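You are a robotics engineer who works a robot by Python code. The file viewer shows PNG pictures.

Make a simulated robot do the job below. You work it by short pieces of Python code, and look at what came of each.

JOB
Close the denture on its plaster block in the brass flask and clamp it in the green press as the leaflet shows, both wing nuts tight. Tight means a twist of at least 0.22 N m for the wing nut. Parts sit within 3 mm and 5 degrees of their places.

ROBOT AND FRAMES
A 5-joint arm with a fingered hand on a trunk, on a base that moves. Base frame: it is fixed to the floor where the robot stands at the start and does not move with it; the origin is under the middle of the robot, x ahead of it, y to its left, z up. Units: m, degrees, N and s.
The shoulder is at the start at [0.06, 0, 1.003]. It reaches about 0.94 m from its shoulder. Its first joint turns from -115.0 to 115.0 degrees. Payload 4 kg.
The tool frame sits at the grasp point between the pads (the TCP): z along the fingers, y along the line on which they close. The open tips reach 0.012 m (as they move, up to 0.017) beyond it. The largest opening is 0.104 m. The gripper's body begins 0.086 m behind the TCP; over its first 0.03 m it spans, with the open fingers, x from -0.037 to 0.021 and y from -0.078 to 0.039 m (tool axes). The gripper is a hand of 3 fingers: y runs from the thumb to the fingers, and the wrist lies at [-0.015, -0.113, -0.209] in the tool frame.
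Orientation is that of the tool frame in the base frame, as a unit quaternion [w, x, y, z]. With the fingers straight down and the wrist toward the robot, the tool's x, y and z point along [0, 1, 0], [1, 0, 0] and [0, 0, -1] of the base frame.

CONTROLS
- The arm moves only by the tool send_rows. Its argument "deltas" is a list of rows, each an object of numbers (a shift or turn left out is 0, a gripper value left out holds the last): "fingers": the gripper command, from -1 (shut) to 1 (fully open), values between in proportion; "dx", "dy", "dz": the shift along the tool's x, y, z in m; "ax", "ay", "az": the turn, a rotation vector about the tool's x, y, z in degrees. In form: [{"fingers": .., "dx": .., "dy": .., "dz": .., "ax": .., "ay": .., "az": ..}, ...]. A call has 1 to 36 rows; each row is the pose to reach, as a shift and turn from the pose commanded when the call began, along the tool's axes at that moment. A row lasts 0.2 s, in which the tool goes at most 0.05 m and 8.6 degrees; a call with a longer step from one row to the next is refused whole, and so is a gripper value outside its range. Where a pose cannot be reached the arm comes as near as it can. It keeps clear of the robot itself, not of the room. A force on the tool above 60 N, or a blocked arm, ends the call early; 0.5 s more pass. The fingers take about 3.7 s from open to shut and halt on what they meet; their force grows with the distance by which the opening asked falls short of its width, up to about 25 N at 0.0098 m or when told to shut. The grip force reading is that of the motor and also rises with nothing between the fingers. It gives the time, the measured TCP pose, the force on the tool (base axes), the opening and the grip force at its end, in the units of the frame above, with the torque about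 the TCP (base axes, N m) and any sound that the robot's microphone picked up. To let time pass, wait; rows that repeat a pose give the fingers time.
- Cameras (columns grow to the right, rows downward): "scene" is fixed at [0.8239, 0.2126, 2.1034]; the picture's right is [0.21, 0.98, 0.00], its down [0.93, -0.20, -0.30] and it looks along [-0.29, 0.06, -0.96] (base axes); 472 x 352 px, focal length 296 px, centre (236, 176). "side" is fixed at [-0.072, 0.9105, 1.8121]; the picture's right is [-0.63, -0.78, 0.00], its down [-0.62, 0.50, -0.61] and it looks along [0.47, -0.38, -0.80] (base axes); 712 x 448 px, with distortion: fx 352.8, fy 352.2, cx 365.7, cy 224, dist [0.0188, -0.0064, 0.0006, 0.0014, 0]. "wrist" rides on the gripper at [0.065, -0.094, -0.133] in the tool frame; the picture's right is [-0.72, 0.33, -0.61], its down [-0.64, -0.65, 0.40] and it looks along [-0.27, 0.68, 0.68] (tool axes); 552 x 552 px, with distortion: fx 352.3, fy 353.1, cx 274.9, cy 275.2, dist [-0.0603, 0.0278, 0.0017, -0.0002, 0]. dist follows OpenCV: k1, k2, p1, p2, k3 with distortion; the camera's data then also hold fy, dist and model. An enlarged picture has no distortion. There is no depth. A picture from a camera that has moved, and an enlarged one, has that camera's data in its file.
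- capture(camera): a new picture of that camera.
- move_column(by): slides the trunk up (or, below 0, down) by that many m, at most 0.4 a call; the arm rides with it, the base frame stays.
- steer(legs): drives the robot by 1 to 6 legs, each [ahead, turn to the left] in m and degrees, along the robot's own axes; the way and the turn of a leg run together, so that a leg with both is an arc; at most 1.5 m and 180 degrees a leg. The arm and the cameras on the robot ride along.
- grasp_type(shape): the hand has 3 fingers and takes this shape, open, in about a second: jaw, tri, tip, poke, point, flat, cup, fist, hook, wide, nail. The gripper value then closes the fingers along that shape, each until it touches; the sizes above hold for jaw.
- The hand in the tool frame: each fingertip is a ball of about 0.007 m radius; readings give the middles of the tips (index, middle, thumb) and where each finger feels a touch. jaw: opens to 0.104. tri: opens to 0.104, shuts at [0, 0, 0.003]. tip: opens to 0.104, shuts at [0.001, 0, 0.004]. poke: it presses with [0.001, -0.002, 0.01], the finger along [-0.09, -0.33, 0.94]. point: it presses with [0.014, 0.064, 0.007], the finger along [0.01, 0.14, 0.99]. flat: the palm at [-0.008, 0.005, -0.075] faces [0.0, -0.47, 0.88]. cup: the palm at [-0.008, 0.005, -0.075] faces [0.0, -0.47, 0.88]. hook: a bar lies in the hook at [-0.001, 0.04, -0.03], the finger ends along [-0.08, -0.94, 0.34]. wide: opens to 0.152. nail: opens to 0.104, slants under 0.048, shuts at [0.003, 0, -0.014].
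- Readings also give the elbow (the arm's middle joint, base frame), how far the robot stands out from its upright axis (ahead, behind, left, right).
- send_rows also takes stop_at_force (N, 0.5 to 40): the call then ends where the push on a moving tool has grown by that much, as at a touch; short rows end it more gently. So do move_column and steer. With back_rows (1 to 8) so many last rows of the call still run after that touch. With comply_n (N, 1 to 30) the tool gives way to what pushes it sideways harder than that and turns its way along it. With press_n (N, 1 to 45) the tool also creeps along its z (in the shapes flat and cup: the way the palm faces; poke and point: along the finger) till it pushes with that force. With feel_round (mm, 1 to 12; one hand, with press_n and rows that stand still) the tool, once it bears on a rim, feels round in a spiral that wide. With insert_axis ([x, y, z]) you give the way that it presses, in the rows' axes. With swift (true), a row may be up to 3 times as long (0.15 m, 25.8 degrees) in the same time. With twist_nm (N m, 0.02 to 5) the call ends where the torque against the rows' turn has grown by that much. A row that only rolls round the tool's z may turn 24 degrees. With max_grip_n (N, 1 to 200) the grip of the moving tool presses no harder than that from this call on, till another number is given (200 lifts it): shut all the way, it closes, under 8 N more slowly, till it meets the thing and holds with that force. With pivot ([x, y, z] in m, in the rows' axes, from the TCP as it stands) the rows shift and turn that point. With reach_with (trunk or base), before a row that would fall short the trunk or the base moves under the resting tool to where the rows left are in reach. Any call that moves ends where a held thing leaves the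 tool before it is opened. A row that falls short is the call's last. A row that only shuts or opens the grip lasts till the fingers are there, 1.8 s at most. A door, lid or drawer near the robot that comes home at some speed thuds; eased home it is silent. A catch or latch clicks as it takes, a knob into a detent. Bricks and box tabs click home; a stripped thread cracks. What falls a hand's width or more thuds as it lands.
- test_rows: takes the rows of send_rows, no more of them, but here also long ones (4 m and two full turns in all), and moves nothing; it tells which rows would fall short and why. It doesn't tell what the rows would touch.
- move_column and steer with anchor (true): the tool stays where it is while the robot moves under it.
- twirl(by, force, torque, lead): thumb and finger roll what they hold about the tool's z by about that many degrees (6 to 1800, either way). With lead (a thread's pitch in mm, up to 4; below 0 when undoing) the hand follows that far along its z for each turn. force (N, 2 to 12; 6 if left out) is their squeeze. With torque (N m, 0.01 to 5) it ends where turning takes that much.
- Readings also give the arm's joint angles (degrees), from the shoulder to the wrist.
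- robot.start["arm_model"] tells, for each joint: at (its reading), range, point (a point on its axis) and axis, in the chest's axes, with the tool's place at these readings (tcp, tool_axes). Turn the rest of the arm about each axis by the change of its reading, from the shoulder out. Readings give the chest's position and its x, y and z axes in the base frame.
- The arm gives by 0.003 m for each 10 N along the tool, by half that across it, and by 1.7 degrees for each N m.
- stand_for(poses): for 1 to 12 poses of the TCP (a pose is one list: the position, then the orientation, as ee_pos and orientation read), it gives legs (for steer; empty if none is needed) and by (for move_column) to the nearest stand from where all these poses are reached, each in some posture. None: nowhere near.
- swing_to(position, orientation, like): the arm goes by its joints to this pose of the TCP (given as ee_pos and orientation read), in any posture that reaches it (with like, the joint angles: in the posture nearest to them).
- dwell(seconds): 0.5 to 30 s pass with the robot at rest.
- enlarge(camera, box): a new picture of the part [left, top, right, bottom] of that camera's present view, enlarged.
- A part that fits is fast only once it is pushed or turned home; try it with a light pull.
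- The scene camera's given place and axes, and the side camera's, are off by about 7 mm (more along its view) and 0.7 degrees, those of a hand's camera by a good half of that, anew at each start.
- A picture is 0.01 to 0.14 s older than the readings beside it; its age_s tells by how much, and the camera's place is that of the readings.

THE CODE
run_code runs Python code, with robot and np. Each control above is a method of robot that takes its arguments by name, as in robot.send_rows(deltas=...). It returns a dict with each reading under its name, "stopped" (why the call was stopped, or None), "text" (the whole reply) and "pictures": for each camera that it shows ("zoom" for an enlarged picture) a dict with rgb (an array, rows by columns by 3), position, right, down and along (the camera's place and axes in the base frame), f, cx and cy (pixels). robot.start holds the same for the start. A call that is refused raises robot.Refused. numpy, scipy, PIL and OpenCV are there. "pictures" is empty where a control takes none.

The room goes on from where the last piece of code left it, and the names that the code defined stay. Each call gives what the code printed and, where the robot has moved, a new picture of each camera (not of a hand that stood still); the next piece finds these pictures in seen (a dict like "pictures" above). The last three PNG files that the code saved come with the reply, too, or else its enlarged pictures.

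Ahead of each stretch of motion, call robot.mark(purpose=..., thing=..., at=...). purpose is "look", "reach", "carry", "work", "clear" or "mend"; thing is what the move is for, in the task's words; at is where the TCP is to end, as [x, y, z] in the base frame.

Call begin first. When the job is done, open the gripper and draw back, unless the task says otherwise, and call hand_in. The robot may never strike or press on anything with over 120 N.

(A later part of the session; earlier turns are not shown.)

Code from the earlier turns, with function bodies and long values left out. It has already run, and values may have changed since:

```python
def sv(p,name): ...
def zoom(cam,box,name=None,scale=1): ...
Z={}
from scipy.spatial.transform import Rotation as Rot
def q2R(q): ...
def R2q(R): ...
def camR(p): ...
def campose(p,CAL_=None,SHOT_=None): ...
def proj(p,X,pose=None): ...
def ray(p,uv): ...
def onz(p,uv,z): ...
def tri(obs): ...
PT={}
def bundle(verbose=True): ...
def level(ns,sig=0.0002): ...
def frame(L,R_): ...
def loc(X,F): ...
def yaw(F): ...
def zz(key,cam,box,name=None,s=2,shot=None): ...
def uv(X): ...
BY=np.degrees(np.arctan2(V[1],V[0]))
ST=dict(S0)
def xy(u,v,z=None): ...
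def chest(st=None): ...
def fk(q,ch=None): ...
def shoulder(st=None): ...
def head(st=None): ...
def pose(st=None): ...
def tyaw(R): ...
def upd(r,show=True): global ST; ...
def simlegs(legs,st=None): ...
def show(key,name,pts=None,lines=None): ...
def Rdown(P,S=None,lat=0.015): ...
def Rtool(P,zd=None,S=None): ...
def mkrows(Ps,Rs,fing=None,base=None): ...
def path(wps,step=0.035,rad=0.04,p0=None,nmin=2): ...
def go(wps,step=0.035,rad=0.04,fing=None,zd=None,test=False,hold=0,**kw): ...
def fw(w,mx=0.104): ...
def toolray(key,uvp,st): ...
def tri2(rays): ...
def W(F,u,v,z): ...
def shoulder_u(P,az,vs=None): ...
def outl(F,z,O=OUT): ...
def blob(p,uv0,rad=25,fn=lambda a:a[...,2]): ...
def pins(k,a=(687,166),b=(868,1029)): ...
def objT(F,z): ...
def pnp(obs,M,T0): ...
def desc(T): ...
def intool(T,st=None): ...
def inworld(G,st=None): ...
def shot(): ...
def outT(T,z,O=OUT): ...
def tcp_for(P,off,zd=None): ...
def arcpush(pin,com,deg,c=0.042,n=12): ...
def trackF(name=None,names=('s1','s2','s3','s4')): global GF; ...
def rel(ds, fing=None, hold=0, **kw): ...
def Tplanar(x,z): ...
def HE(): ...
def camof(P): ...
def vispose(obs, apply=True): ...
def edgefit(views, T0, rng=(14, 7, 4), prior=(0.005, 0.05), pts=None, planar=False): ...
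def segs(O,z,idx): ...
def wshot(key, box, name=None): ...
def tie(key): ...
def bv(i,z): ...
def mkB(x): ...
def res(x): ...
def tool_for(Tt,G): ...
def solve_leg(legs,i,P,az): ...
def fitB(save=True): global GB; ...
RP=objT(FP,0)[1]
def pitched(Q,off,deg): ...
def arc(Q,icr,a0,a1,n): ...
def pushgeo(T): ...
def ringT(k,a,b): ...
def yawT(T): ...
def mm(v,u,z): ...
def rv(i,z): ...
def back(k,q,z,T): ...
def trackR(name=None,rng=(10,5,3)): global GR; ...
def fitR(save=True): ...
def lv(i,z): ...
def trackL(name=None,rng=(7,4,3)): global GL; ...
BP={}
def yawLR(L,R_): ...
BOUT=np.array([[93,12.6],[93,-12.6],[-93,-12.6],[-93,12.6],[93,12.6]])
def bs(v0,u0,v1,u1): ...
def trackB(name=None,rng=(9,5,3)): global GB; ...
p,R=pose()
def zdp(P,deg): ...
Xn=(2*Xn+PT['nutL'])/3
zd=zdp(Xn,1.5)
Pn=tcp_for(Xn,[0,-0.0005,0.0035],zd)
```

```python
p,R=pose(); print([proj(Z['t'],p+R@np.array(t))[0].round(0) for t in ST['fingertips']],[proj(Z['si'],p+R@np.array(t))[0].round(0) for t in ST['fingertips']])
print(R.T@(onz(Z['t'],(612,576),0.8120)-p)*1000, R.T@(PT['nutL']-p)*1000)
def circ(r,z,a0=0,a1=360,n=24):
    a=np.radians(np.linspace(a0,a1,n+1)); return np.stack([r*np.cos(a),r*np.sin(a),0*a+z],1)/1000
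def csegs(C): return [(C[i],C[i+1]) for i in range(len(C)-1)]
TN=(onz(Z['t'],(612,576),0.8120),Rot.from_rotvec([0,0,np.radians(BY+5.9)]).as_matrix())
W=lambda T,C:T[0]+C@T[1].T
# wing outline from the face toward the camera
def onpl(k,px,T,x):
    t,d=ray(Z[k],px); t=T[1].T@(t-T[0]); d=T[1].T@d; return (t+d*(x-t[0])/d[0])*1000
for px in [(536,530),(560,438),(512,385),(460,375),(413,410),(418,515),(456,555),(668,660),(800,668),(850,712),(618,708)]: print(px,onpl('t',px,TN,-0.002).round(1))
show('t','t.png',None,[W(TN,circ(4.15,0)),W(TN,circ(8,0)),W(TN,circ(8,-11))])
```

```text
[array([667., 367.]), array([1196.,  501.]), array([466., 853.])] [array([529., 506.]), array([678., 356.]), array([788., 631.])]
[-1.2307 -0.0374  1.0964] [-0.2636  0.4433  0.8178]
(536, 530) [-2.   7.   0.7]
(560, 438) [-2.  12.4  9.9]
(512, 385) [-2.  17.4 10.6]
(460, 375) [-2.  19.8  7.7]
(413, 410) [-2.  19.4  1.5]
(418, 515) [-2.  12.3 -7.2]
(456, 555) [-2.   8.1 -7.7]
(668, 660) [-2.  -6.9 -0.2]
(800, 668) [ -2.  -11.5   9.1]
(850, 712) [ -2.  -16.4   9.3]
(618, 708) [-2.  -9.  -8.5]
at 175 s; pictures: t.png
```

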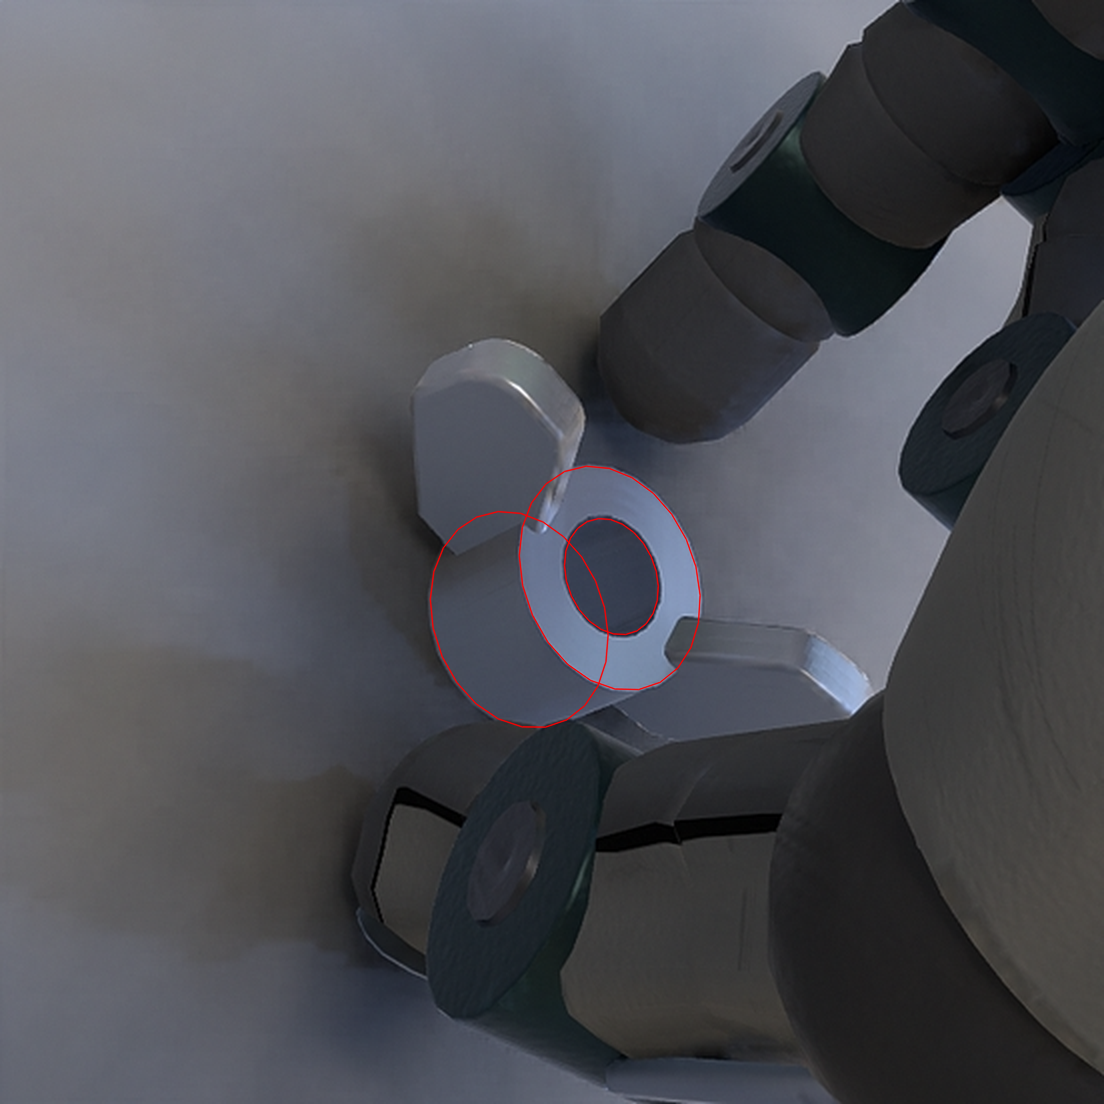

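```python
WING=np.array([(7,0),(12,9.5),(17,10),(20,6.5),(19.5,1.5),(12.5,-7.5),(8,-8)])
def wing(sg,x=-2): return np.array([[x,sg*r,z] for r,z in WING])/1000
def nutlines(T): return [W(T,c) for c in (circ(4.15,0),circ(8,0),circ(8,-11),wing(1),wing(-1))]
GN=intool(TN)
upd(robot.send_rows(deltas=[{'fingers':-1}],max_grip_n=7))
wshot('t',[180,270,340,430]); show('t','t0.png',None,nutlines(inworld(GN)))
print(ST['text'])
```

```text
t 176.6 stopped None | tcp uv [0.592  0.5983 0.8128] yaw 10.10 zdir [ 0.0062  0.0243 -0.9997] | F [ 0.1 -0.3 -0.5] T [ 0.024  0.027 -0.03 ] | w 0.0137 g 7.3
   q [-90.3, 43.3, 0.0, 87.8, 0.0, 10.5, 0.2] shoulder [ 0.4585 -0.0576  1.004 ] head -80.08 tips [[0.0009, 0.0109, 0.0041], [-0.0097, -0.0035, -0.0517], [0.0006, -0.0147, 0.002]] {'mean force': [-0.02, 0.03, 0.6], 'touch': [[-0.0004, 0.0055, 0.0043], None, [-0.0001, -0.009, 0.0037]], "joints allow a turn about the tool's z of": [0.0, 0.0]}

time: 176.6
ee_pos: [0.4355, 0.7203, 0.8128]
orientation: [0.006, 0.543, 0.84, 0.011]
wrist_force: [-0.3, 0.0, -0.5]
mean force: [-0.02, 0.03, 0.6]
torque: [0.02, 0.03, -0.03]
width: 0.0137
grasp_force: 7.3
shape: tip
fingertips: [[0.0009, 0.0109, 0.0041], [-0.0097, -0.0035, -0.0517], [0.0006, -0.0147, 0.002]]
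touch: [[-0.0004, 0.0055, 0.0043], -, [-0.0001, -0.009, 0.0037]]
joint angles: [-90.3, 43.3, 0.0, 87.8, 0.0, 10.5, 0.2]
elbow: [0.0688, 0.5381, 1.2244]
joints allow a turn about the tool's z of: [0.0, 0.0]
trunk travel left (down, up): [-0.516, 0.474]
robot x, y, heading: [-0.1928, 0.4841, -65.8]
stands out: [0.286, 0.286, 0.711, 0.326]
chest position: [-0.1923, 0.4853, 1.004]
chest axes: [[0.4077, -0.9131, 0.0], [0.9131, 0.4077, -0.0003], [0.0003, 0.0001, 1.0]]
at 177 s; pictures: scene, wrist, side, t0.png
```

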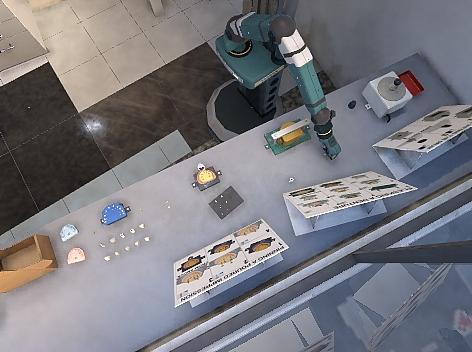

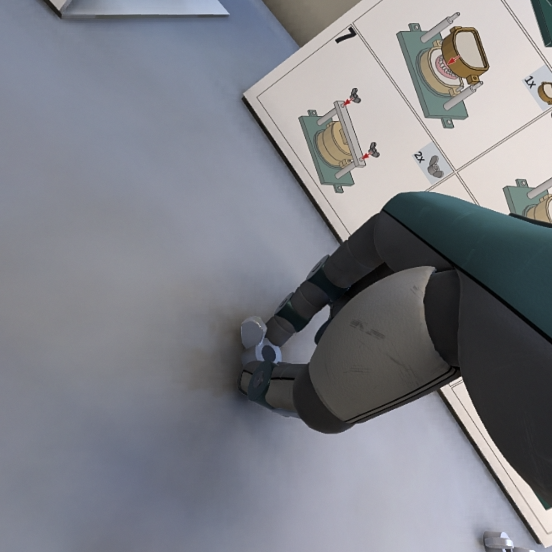

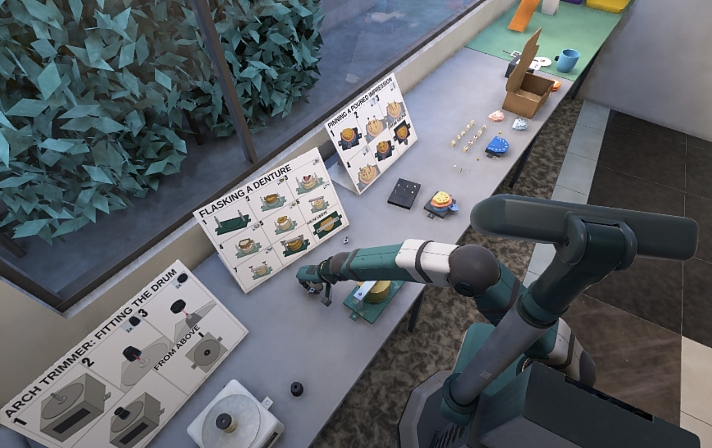

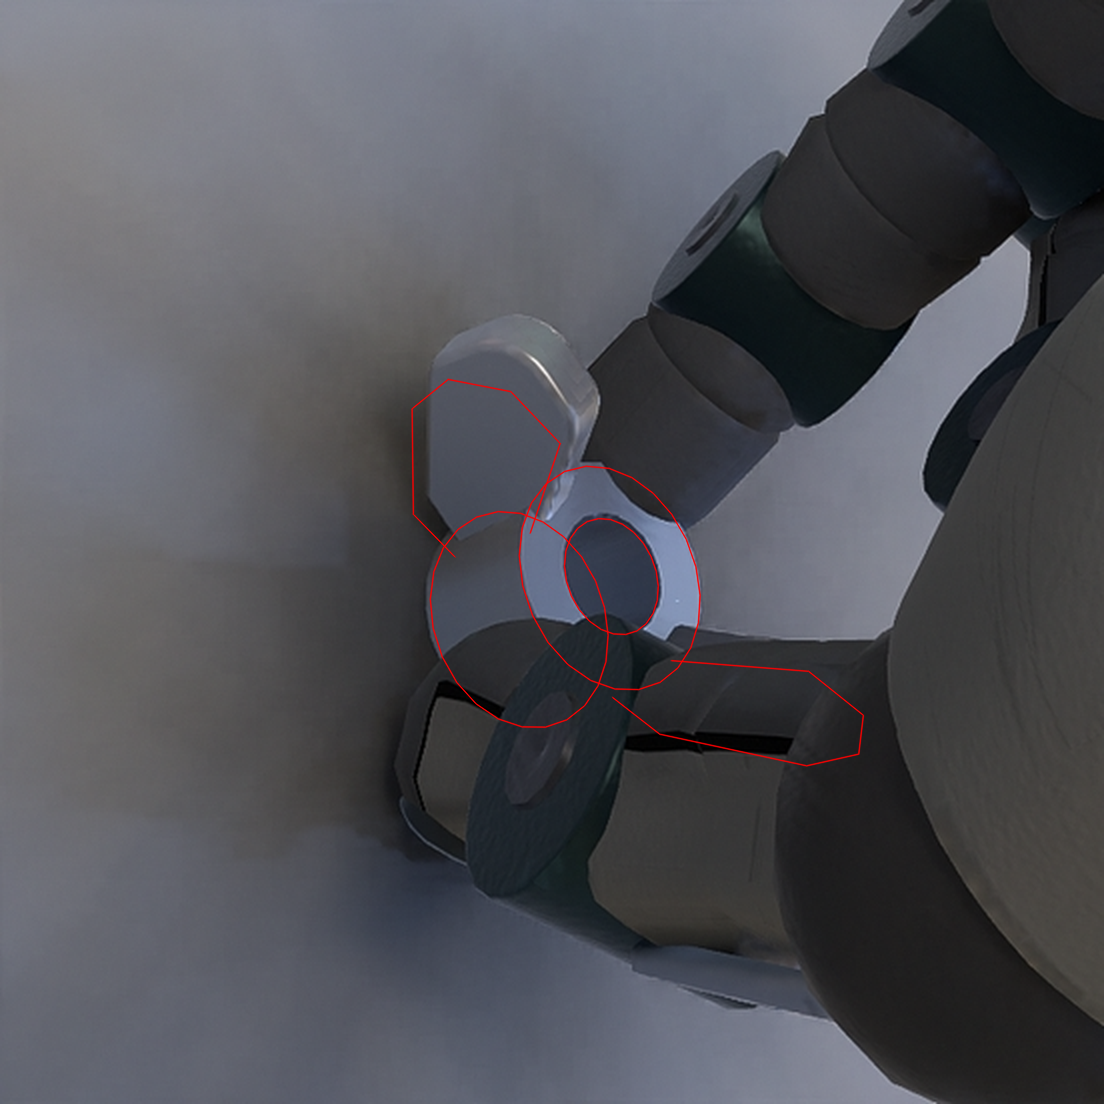

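```python
GN=(GN[0],GN[1]@Rot.from_rotvec([0,0,np.radians(-7)]).as_matrix())
SN=csegs(circ(4.15,0,-70,150,10))+csegs(circ(8,0,115,170,3))+csegs(circ(8,0,-65,-25,2))+csegs(circ(8,-11,110,160,3))+csegs(wing(1))[3:6]
def trackN(name=None,rng=(12,6,4),shoot=True):
    global GN
    if shoot: wshot('t',[180,270,340,430])
    T=edgefit({'t':SN},inworld(GN),rng,prior=(0.0005,0.08)); GN=intool(T); print('in tool',GN[0]*1000,'theta %.2f'%(tyaw(pose()[1])-yawT(T)))
    if name: show('t',name,None,nutlines(T))
    return T
trackN('t0.png',shoot=False)
p,R=pose(); S_=PT['studL']; Ph=tcp_for(S_+[0,0,0.011+0.005],GN[0],R[:,2]); print(uv(Ph))
robot.mark(purpose='carry',thing='left wing nut',at=(Ph-[0,0,0.008]).tolist())
Ps=path([p+[0,0,0.04],xy(0.565,0.505,0.945),Ph+[0,0,0.012],Ph],step=0.02,rad=0.03); print(len(Ps))
rel([P-p for P in Ps],hold=1)
T=trackN('t.png')
zz('si','side',[335,272,385,304]); show('si','si.png',{'s':S_},nutlines(T))
```

```text
edgefit n 43 med 1.00 uv [0.5918 0.597  0.8139] yaw -1.22 tilt(u,v) [-2.3  -0.54]
in tool [-0.0407 -1.2623 -1.0987] theta 11.32

[0.5475 0.4423 0.9265]
14
t 180.1 stopped None | tcp uv [0.5468 0.4421 0.9269] yaw 8.29 zdir [ 0.0032  0.0214 -0.9998] | F [-0.2  0.1  0.2] T [ 0.036  0.019 -0.01 ] | w 0.014 g 6.7
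   q [-88.4, 9.6, 0.0, 120.2, 0.0, 12.0, 0.0] shoulder [ 0.4585 -0.0576  1.004 ] head -80.08 tips [[-0.0001, 0.0105, 0.0037], [-0.0082, -0.0031, -0.0582], [0.0006, -0.0147, 0.002]] {'touch': [[0.0003, 0.0069, 0.0028], None, [0.0008, -0.009, 0.0028]], "joints allow a turn about the tool's z of": [0.0, 0.0]}
edgefit n 48 med 0.79 uv [0.5469 0.4403 0.9286] yaw -6.92 tilt(u,v) [1.24 1.5 ]
in tool [ 0.2935 -1.779  -1.7241] theta 15.21

s [715. 571.];
at 180 s; pictures: scene, wrist, side, t0.png, t.png, si.png
```

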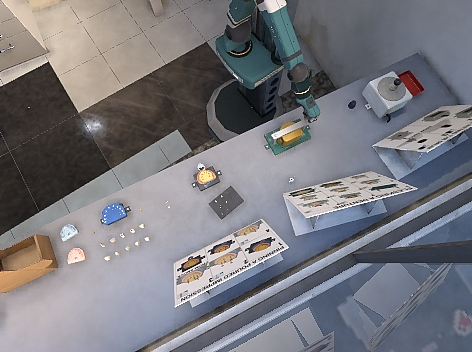

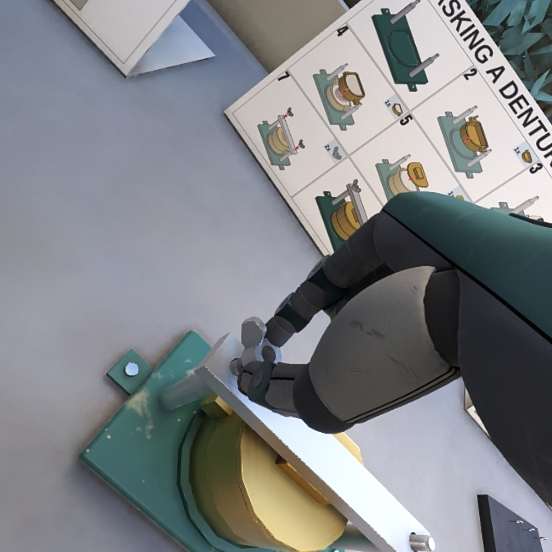

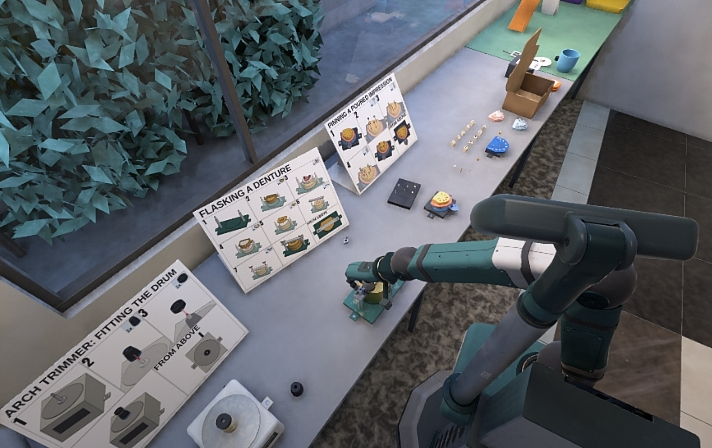

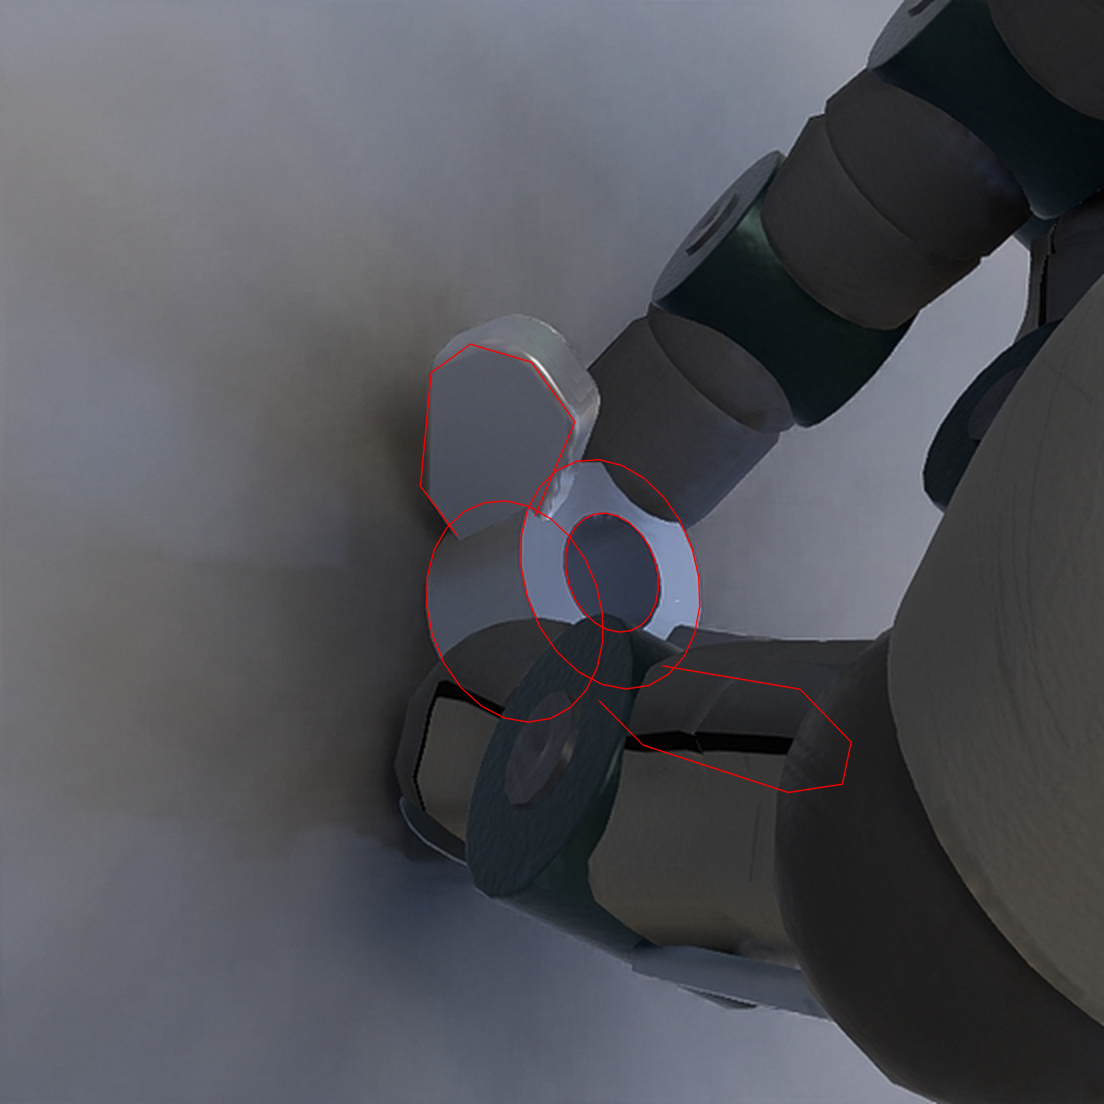

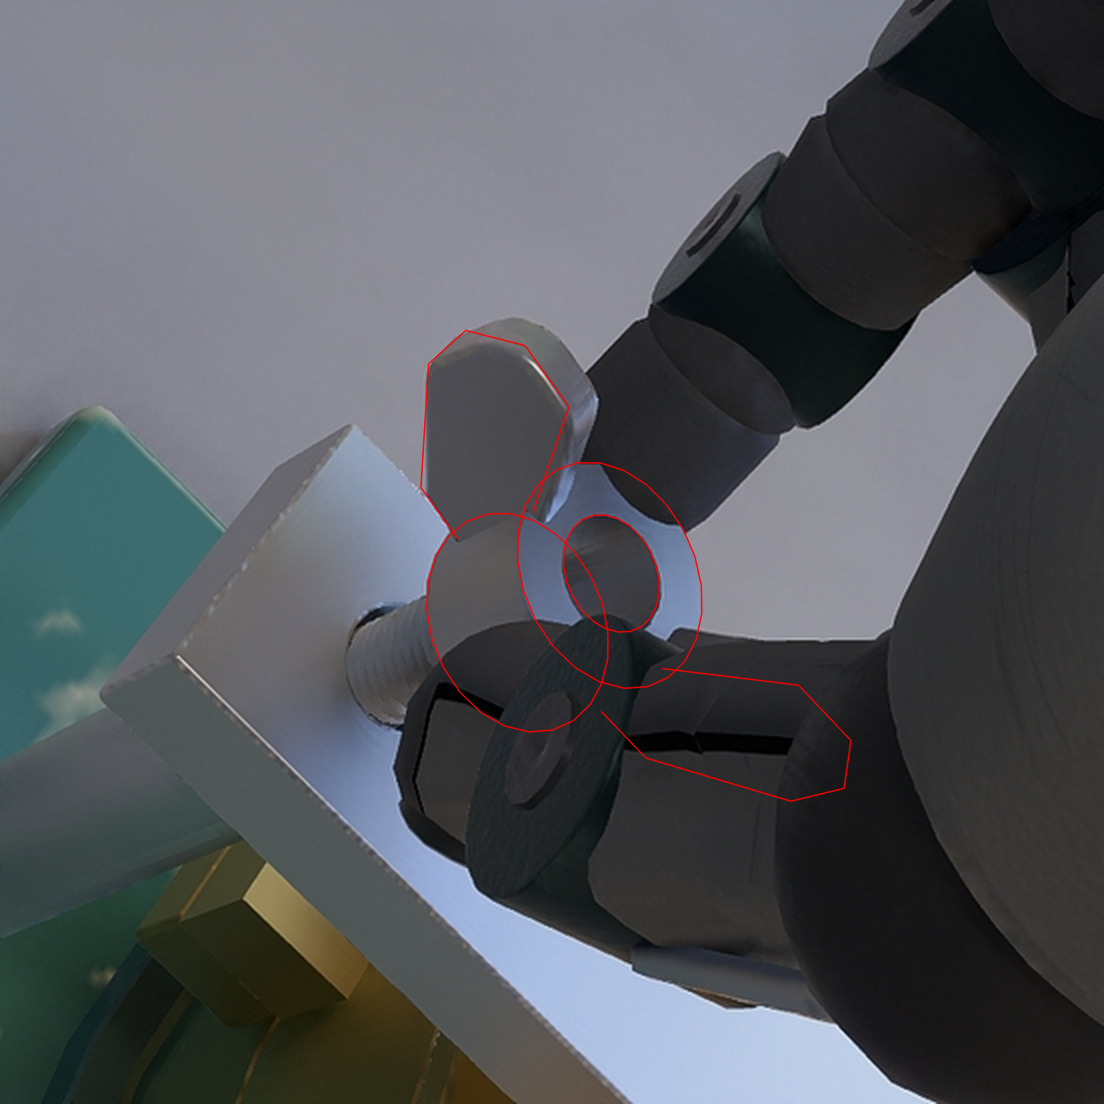

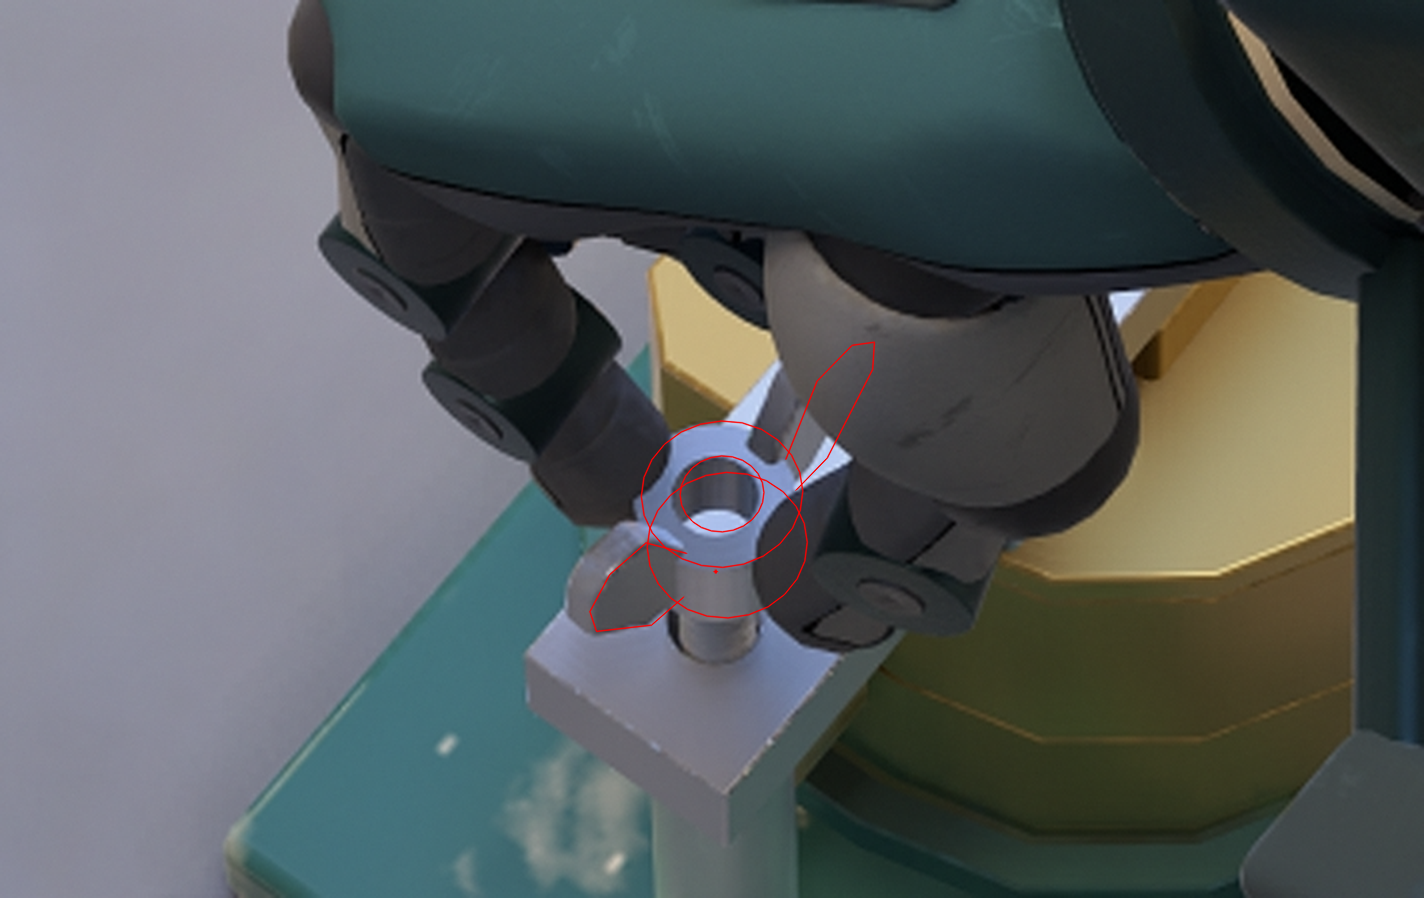

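```python
zz('sc','scene',[296,106,326,128.5],None,3)
TBf=edgefit({'sc':[bs(12.6,93,-12.6,93)],'si':[bs(12.6,93,-12.6,93),bs(-12.6,93,-12.6,75),bs(12.6,93,12.6,87)]},(xy(0.4686,0.4411,0.9005),RP),(5,3),prior=(0.0005,0.003))
cFL=W(TBf,np.array([[-0.0126,0.093,0]]))[0]; cBL=W(TBf,np.array([[0.0126,0.093,0]]))[0]
print(proj(Z['t'],cFL),proj(Z['t'],cBL),proj(Z['t'],S_-[0,0,0.011]))
wshot('w',[90,300,450,552]); show('w','w.png',{n:PT[n] for n in ['studR','scrL']},[outT(TBf,0,BOUT)])
X=tri([(Z['t'],(612,574)),(Z['si'],(715,497))]); print(uv(X-S_))
for z in (0.925,0.926,0.927,0.928): print(z,uv(onz(Z['t'],(612,574),z)-S_),uv(onz(Z['si'],(715,497),z)-S_))
show('sc','sc.png',{'s':S_})
show('t','t.png',None,[outT(TBf,0,BOUT),S_+circ(4,-11),S_+circ(4,-1.5)])
```

```text
edgefit n 36 med 0.67 uv [0.4689 0.4414 0.9003] yaw 0.04 tilt(u,v) [ 0.04 -0.08]
[[165.6799 651.1378]] [[342.4958 421.0462]] [[391.2681 663.3079]]
studR [1038. 1052.]; scrL [134. 518.]; 
[-0.0005 -0.      0.0159]
0.925 [-0.0019  0.002   0.0135] [-0.0011  0.0007  0.0135]
0.926 [-0.0015  0.0012  0.0145] [-0.0007  0.0004  0.0145]
0.927 [-0.0011  0.0004  0.0155] [-0.0003  0.0001  0.0155]
0.928 [-0.0007 -0.0004  0.0165] [ 0.0001 -0.0002  0.0165]
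s [515. 657.];
at 180 s; pictures: w.png, sc.png, t.png
```

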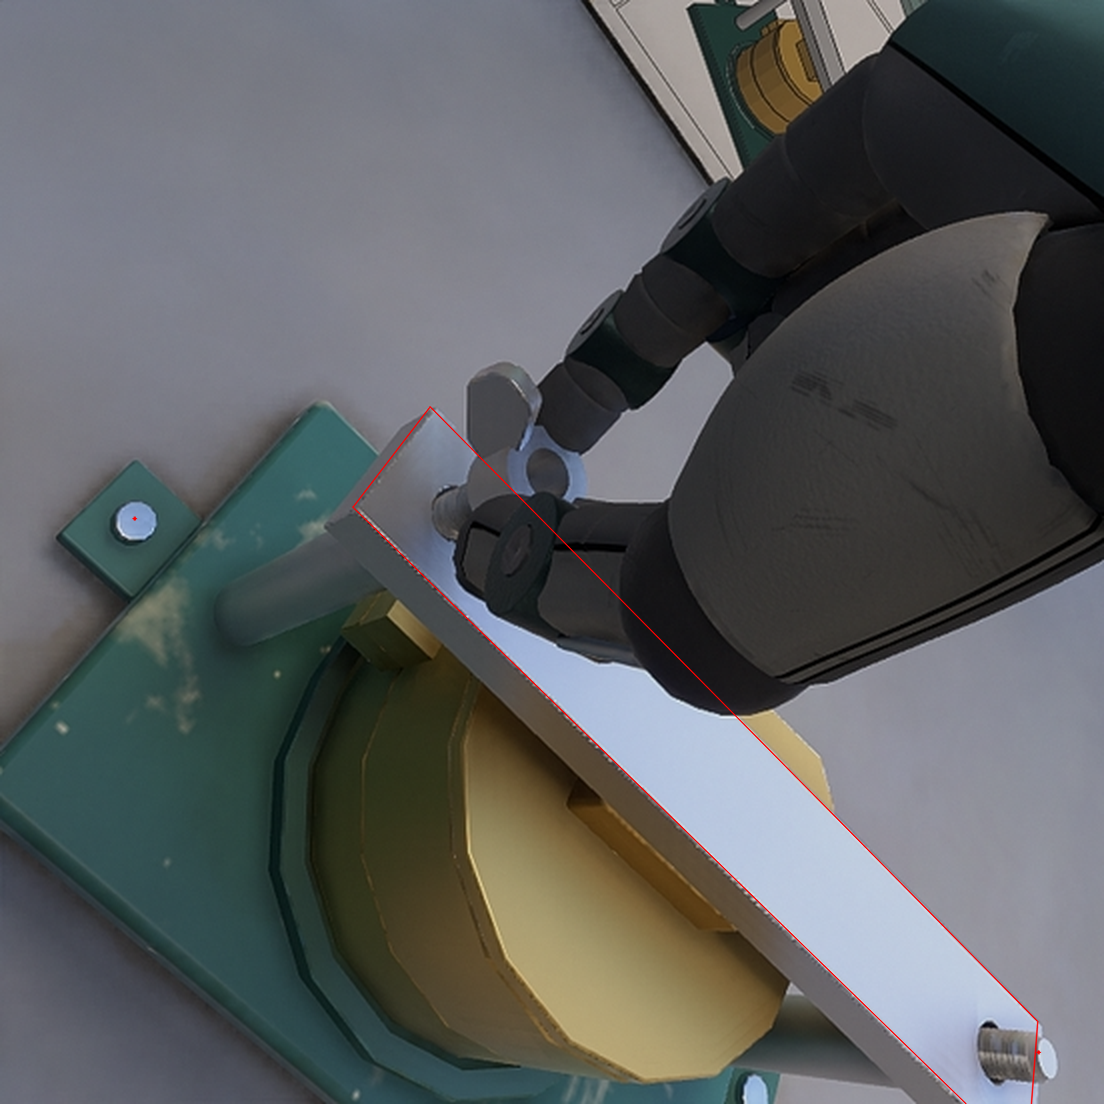

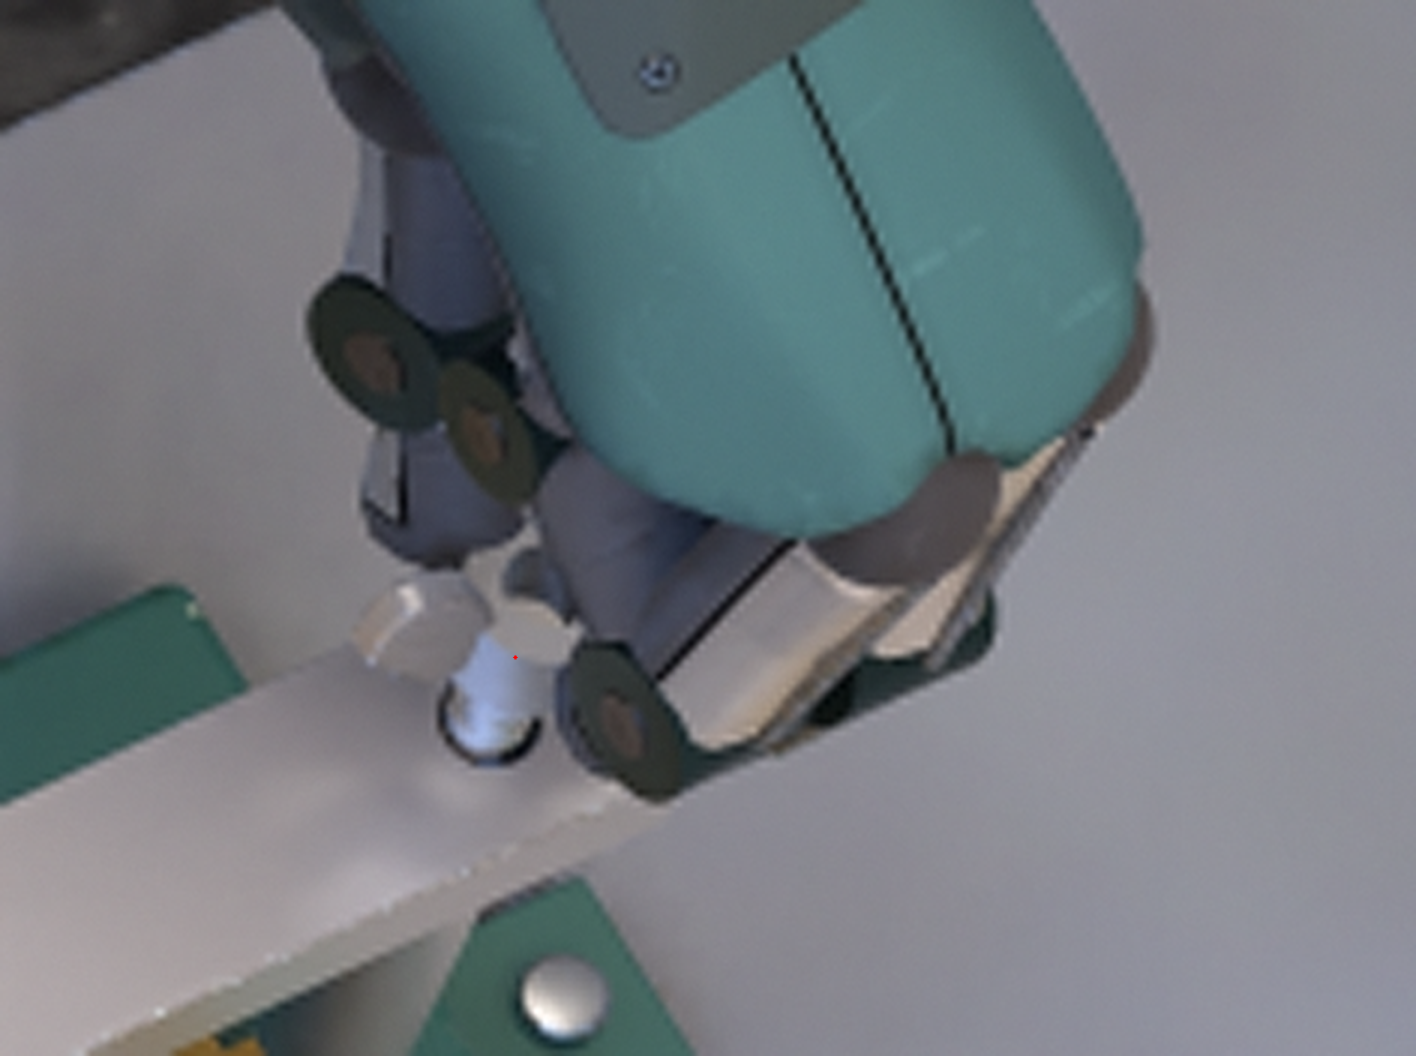

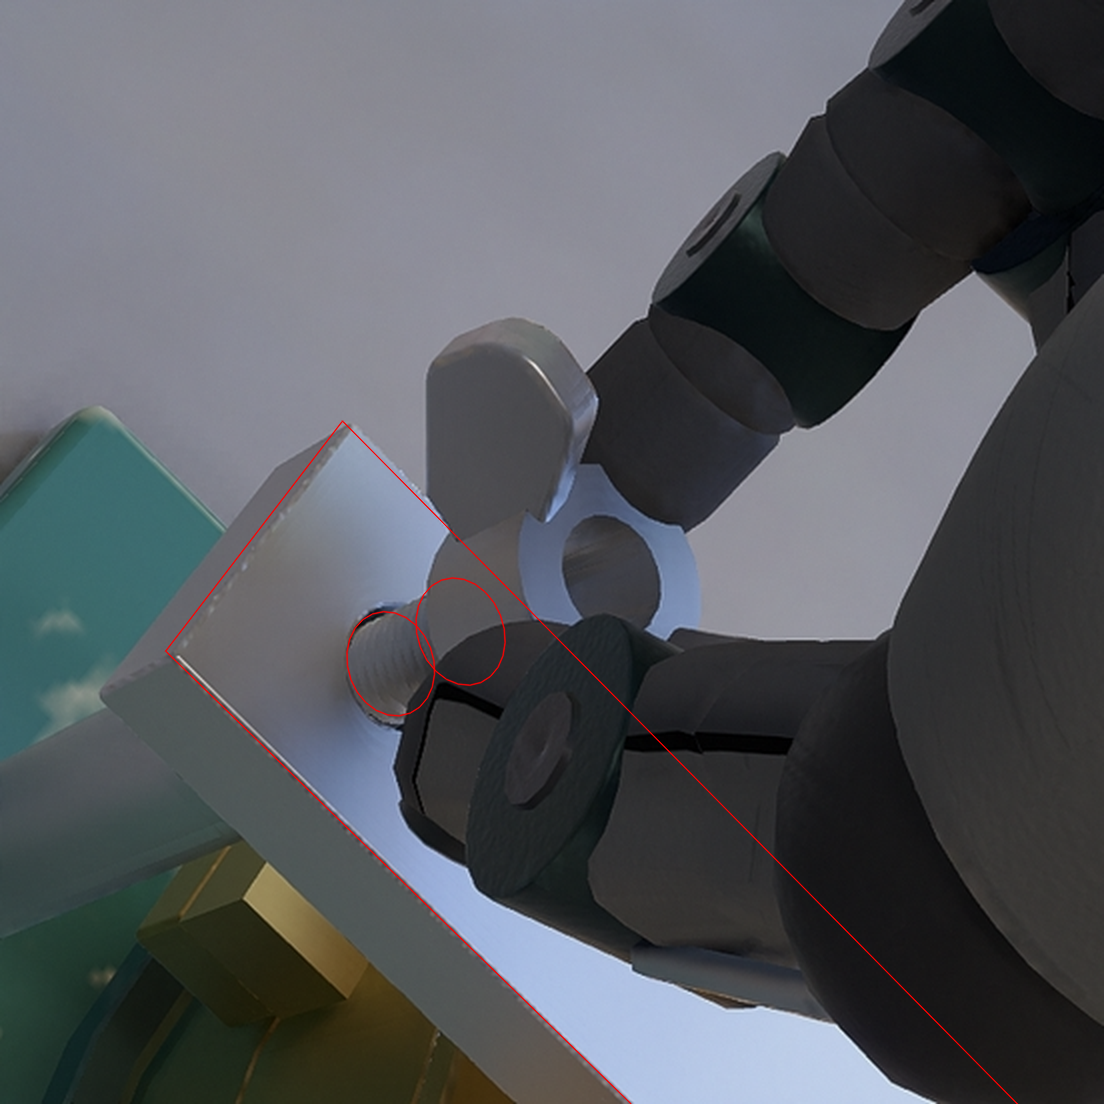

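```python
p,R=pose(); GN=(R.T@(onz(Z['t'],(612,574),p[2]-0.0005)-p),R.T@Rot.from_rotvec([0,0,np.radians(BY-3)]).as_matrix()); print(GN[0]*1000)
d=xy(0.0003,-0.0003,0)
rel([d+[0,0,-z] for z in [0.002,0.004,0.0055,0.007,0.008,0.009,0.010,0.011,0.012]],stop_at_force=2.5)
def lookN(S_,box=[335,272,385,304],T=None):
    wshot('t',[180,270,340,430]); zz('si','side',box)
    show('t','t.png',None,nutlines(T) if T else None); show('si','si.png',None,nutlines(T) if T else None)
lookN(S_,T=inworld(GN)); print(desc(inworld(GN)))
```

```text
[-0.8642 -0.3216  0.4931]
t 182.1 stopped None | tcp uv [0.5473 0.4426 0.9153] yaw 8.29 zdir [ 0.0032  0.0214 -0.9998] | F [-0.  -1.5  2.1] T [0.036 0.019 0.   ] | w 0.0143 g 7.2
   q [-88.5, 10.8, 0.0, 120.8, 0.0, 10.2, 0.1] shoulder [ 0.4592 -0.0583  1.0027] head -80.08 tips [[-0.0001, 0.0105, 0.0037], [-0.0082, -0.0031, -0.0582], [0.0006, -0.0147, 0.002]] {'touch': [[0.0003, 0.0052, 0.0034], None, [0.0015, -0.0101, 0.0032]], "joints allow a turn about the tool's z of": [0.0, 0.0]}


uv [0.5464 0.4424 0.9148] yaw -3.00 tilt(u,v) [ 0. -0.]
at 182 s; pictures: scene, wrist, side, t.png, si.png
```

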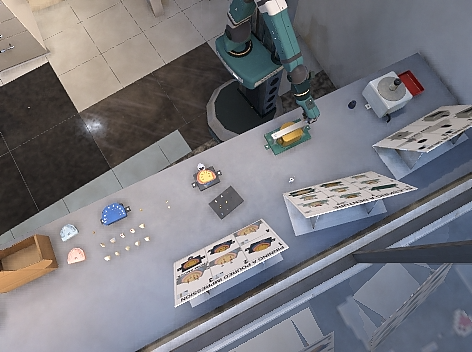

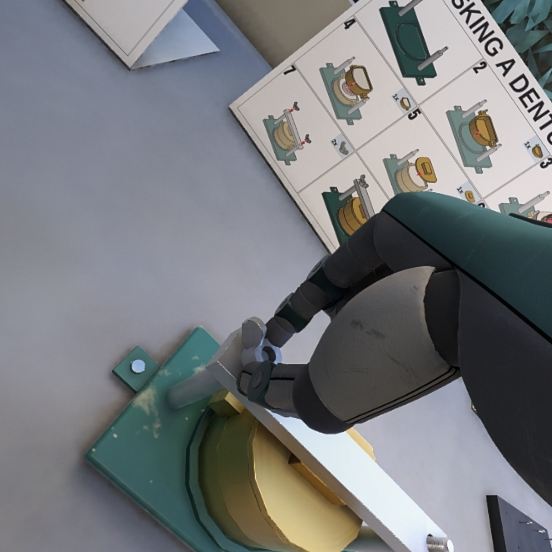

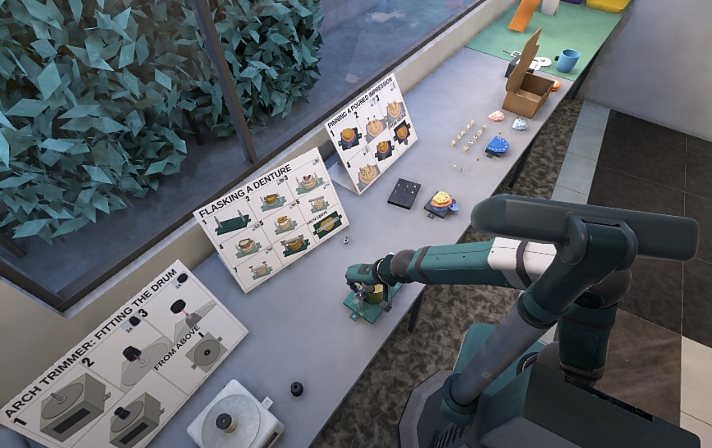

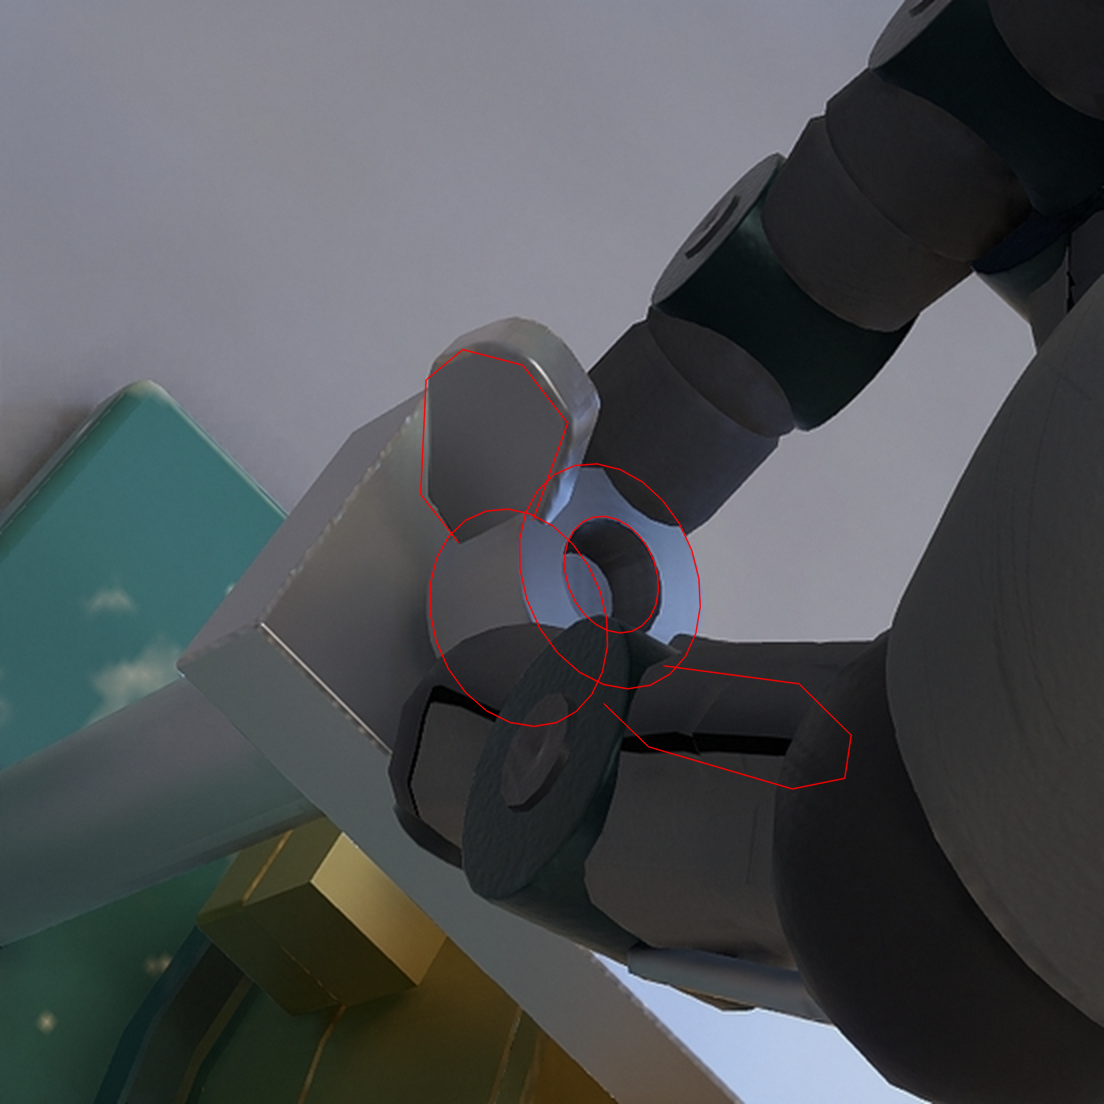

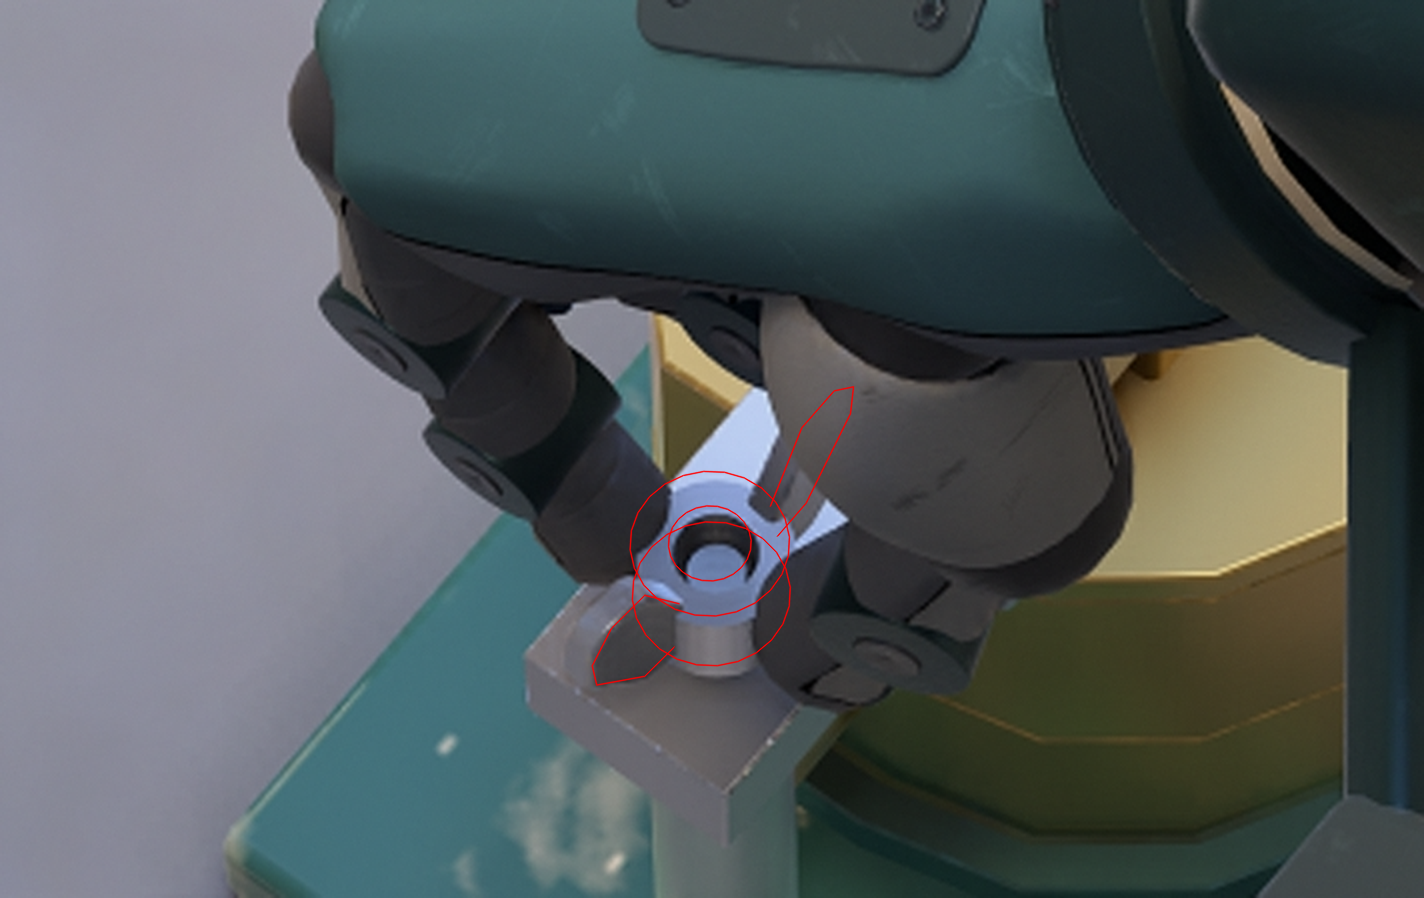

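```python
robot.mark(purpose='work',thing='left wing nut',at=pose()[0].tolist())
r=robot.twirl(by=40,force=6,lead=1.25); upd(r); print(r['text'])
lookN(S_)
```

```text
t 189.1 stopped None | tcp uv [0.5479 0.4435 0.915 ] yaw 8.29 zdir [ 0.0032  0.0214 -0.9998] | F [-0.3  0.8 -0.1] T [ 0.027 -0.024 -0.02 ] | w 0.0214 g 0.1
   q [-88.5, 10.9, 0.0, 120.7, 0.0, 10.1, 0.1] shoulder [ 0.4592 -0.0581  1.0026] head -80.08 tips [[0.0039, 0.0154, 0.0042], [-0.0082, -0.003, -0.0515], [-0.0032, -0.0193, 0.0029]] {'fingers rolled': 43.0, 'strokes': 3}
time: 189.1
ee_pos: [0.2962, 0.6397, 0.915]
orientation: [0.006, 0.556, 0.831, 0.009]
wrist_force: [0.8, -0.1, -0.1]
torque: [-0.03, 0.02, -0.02]
width: 0.0214
grasp_force: 0.1
shape: tip
fingertips: [[0.0039, 0.0154, 0.0042], [-0.0082, -0.003, -0.0515], [-0.0032, -0.0193, 0.0029]]
joint angles: [-88.5, 10.9, 0.0, 120.7, 0.0, 10.1, 0.1]
elbow: [-0.0739, 0.4708, 1.3279]
trunk travel left (down, up): [-0.516, 0.474]
robot x, y, heading: [-0.1928, 0.4841, -65.8]
stands out: [0.286, 0.286, 0.55, 0.326]
chest position: [-0.193, 0.4859, 1.0026]
chest axes: [[0.4078, -0.9131, 0.0], [0.9131, 0.4078, -0.0002], [0.0002, 0.0001, 1.0]]
fingers rolled: 43.0
strokes: 3
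at 189 s; pictures: scene, wrist, side, t.png, si.png
```

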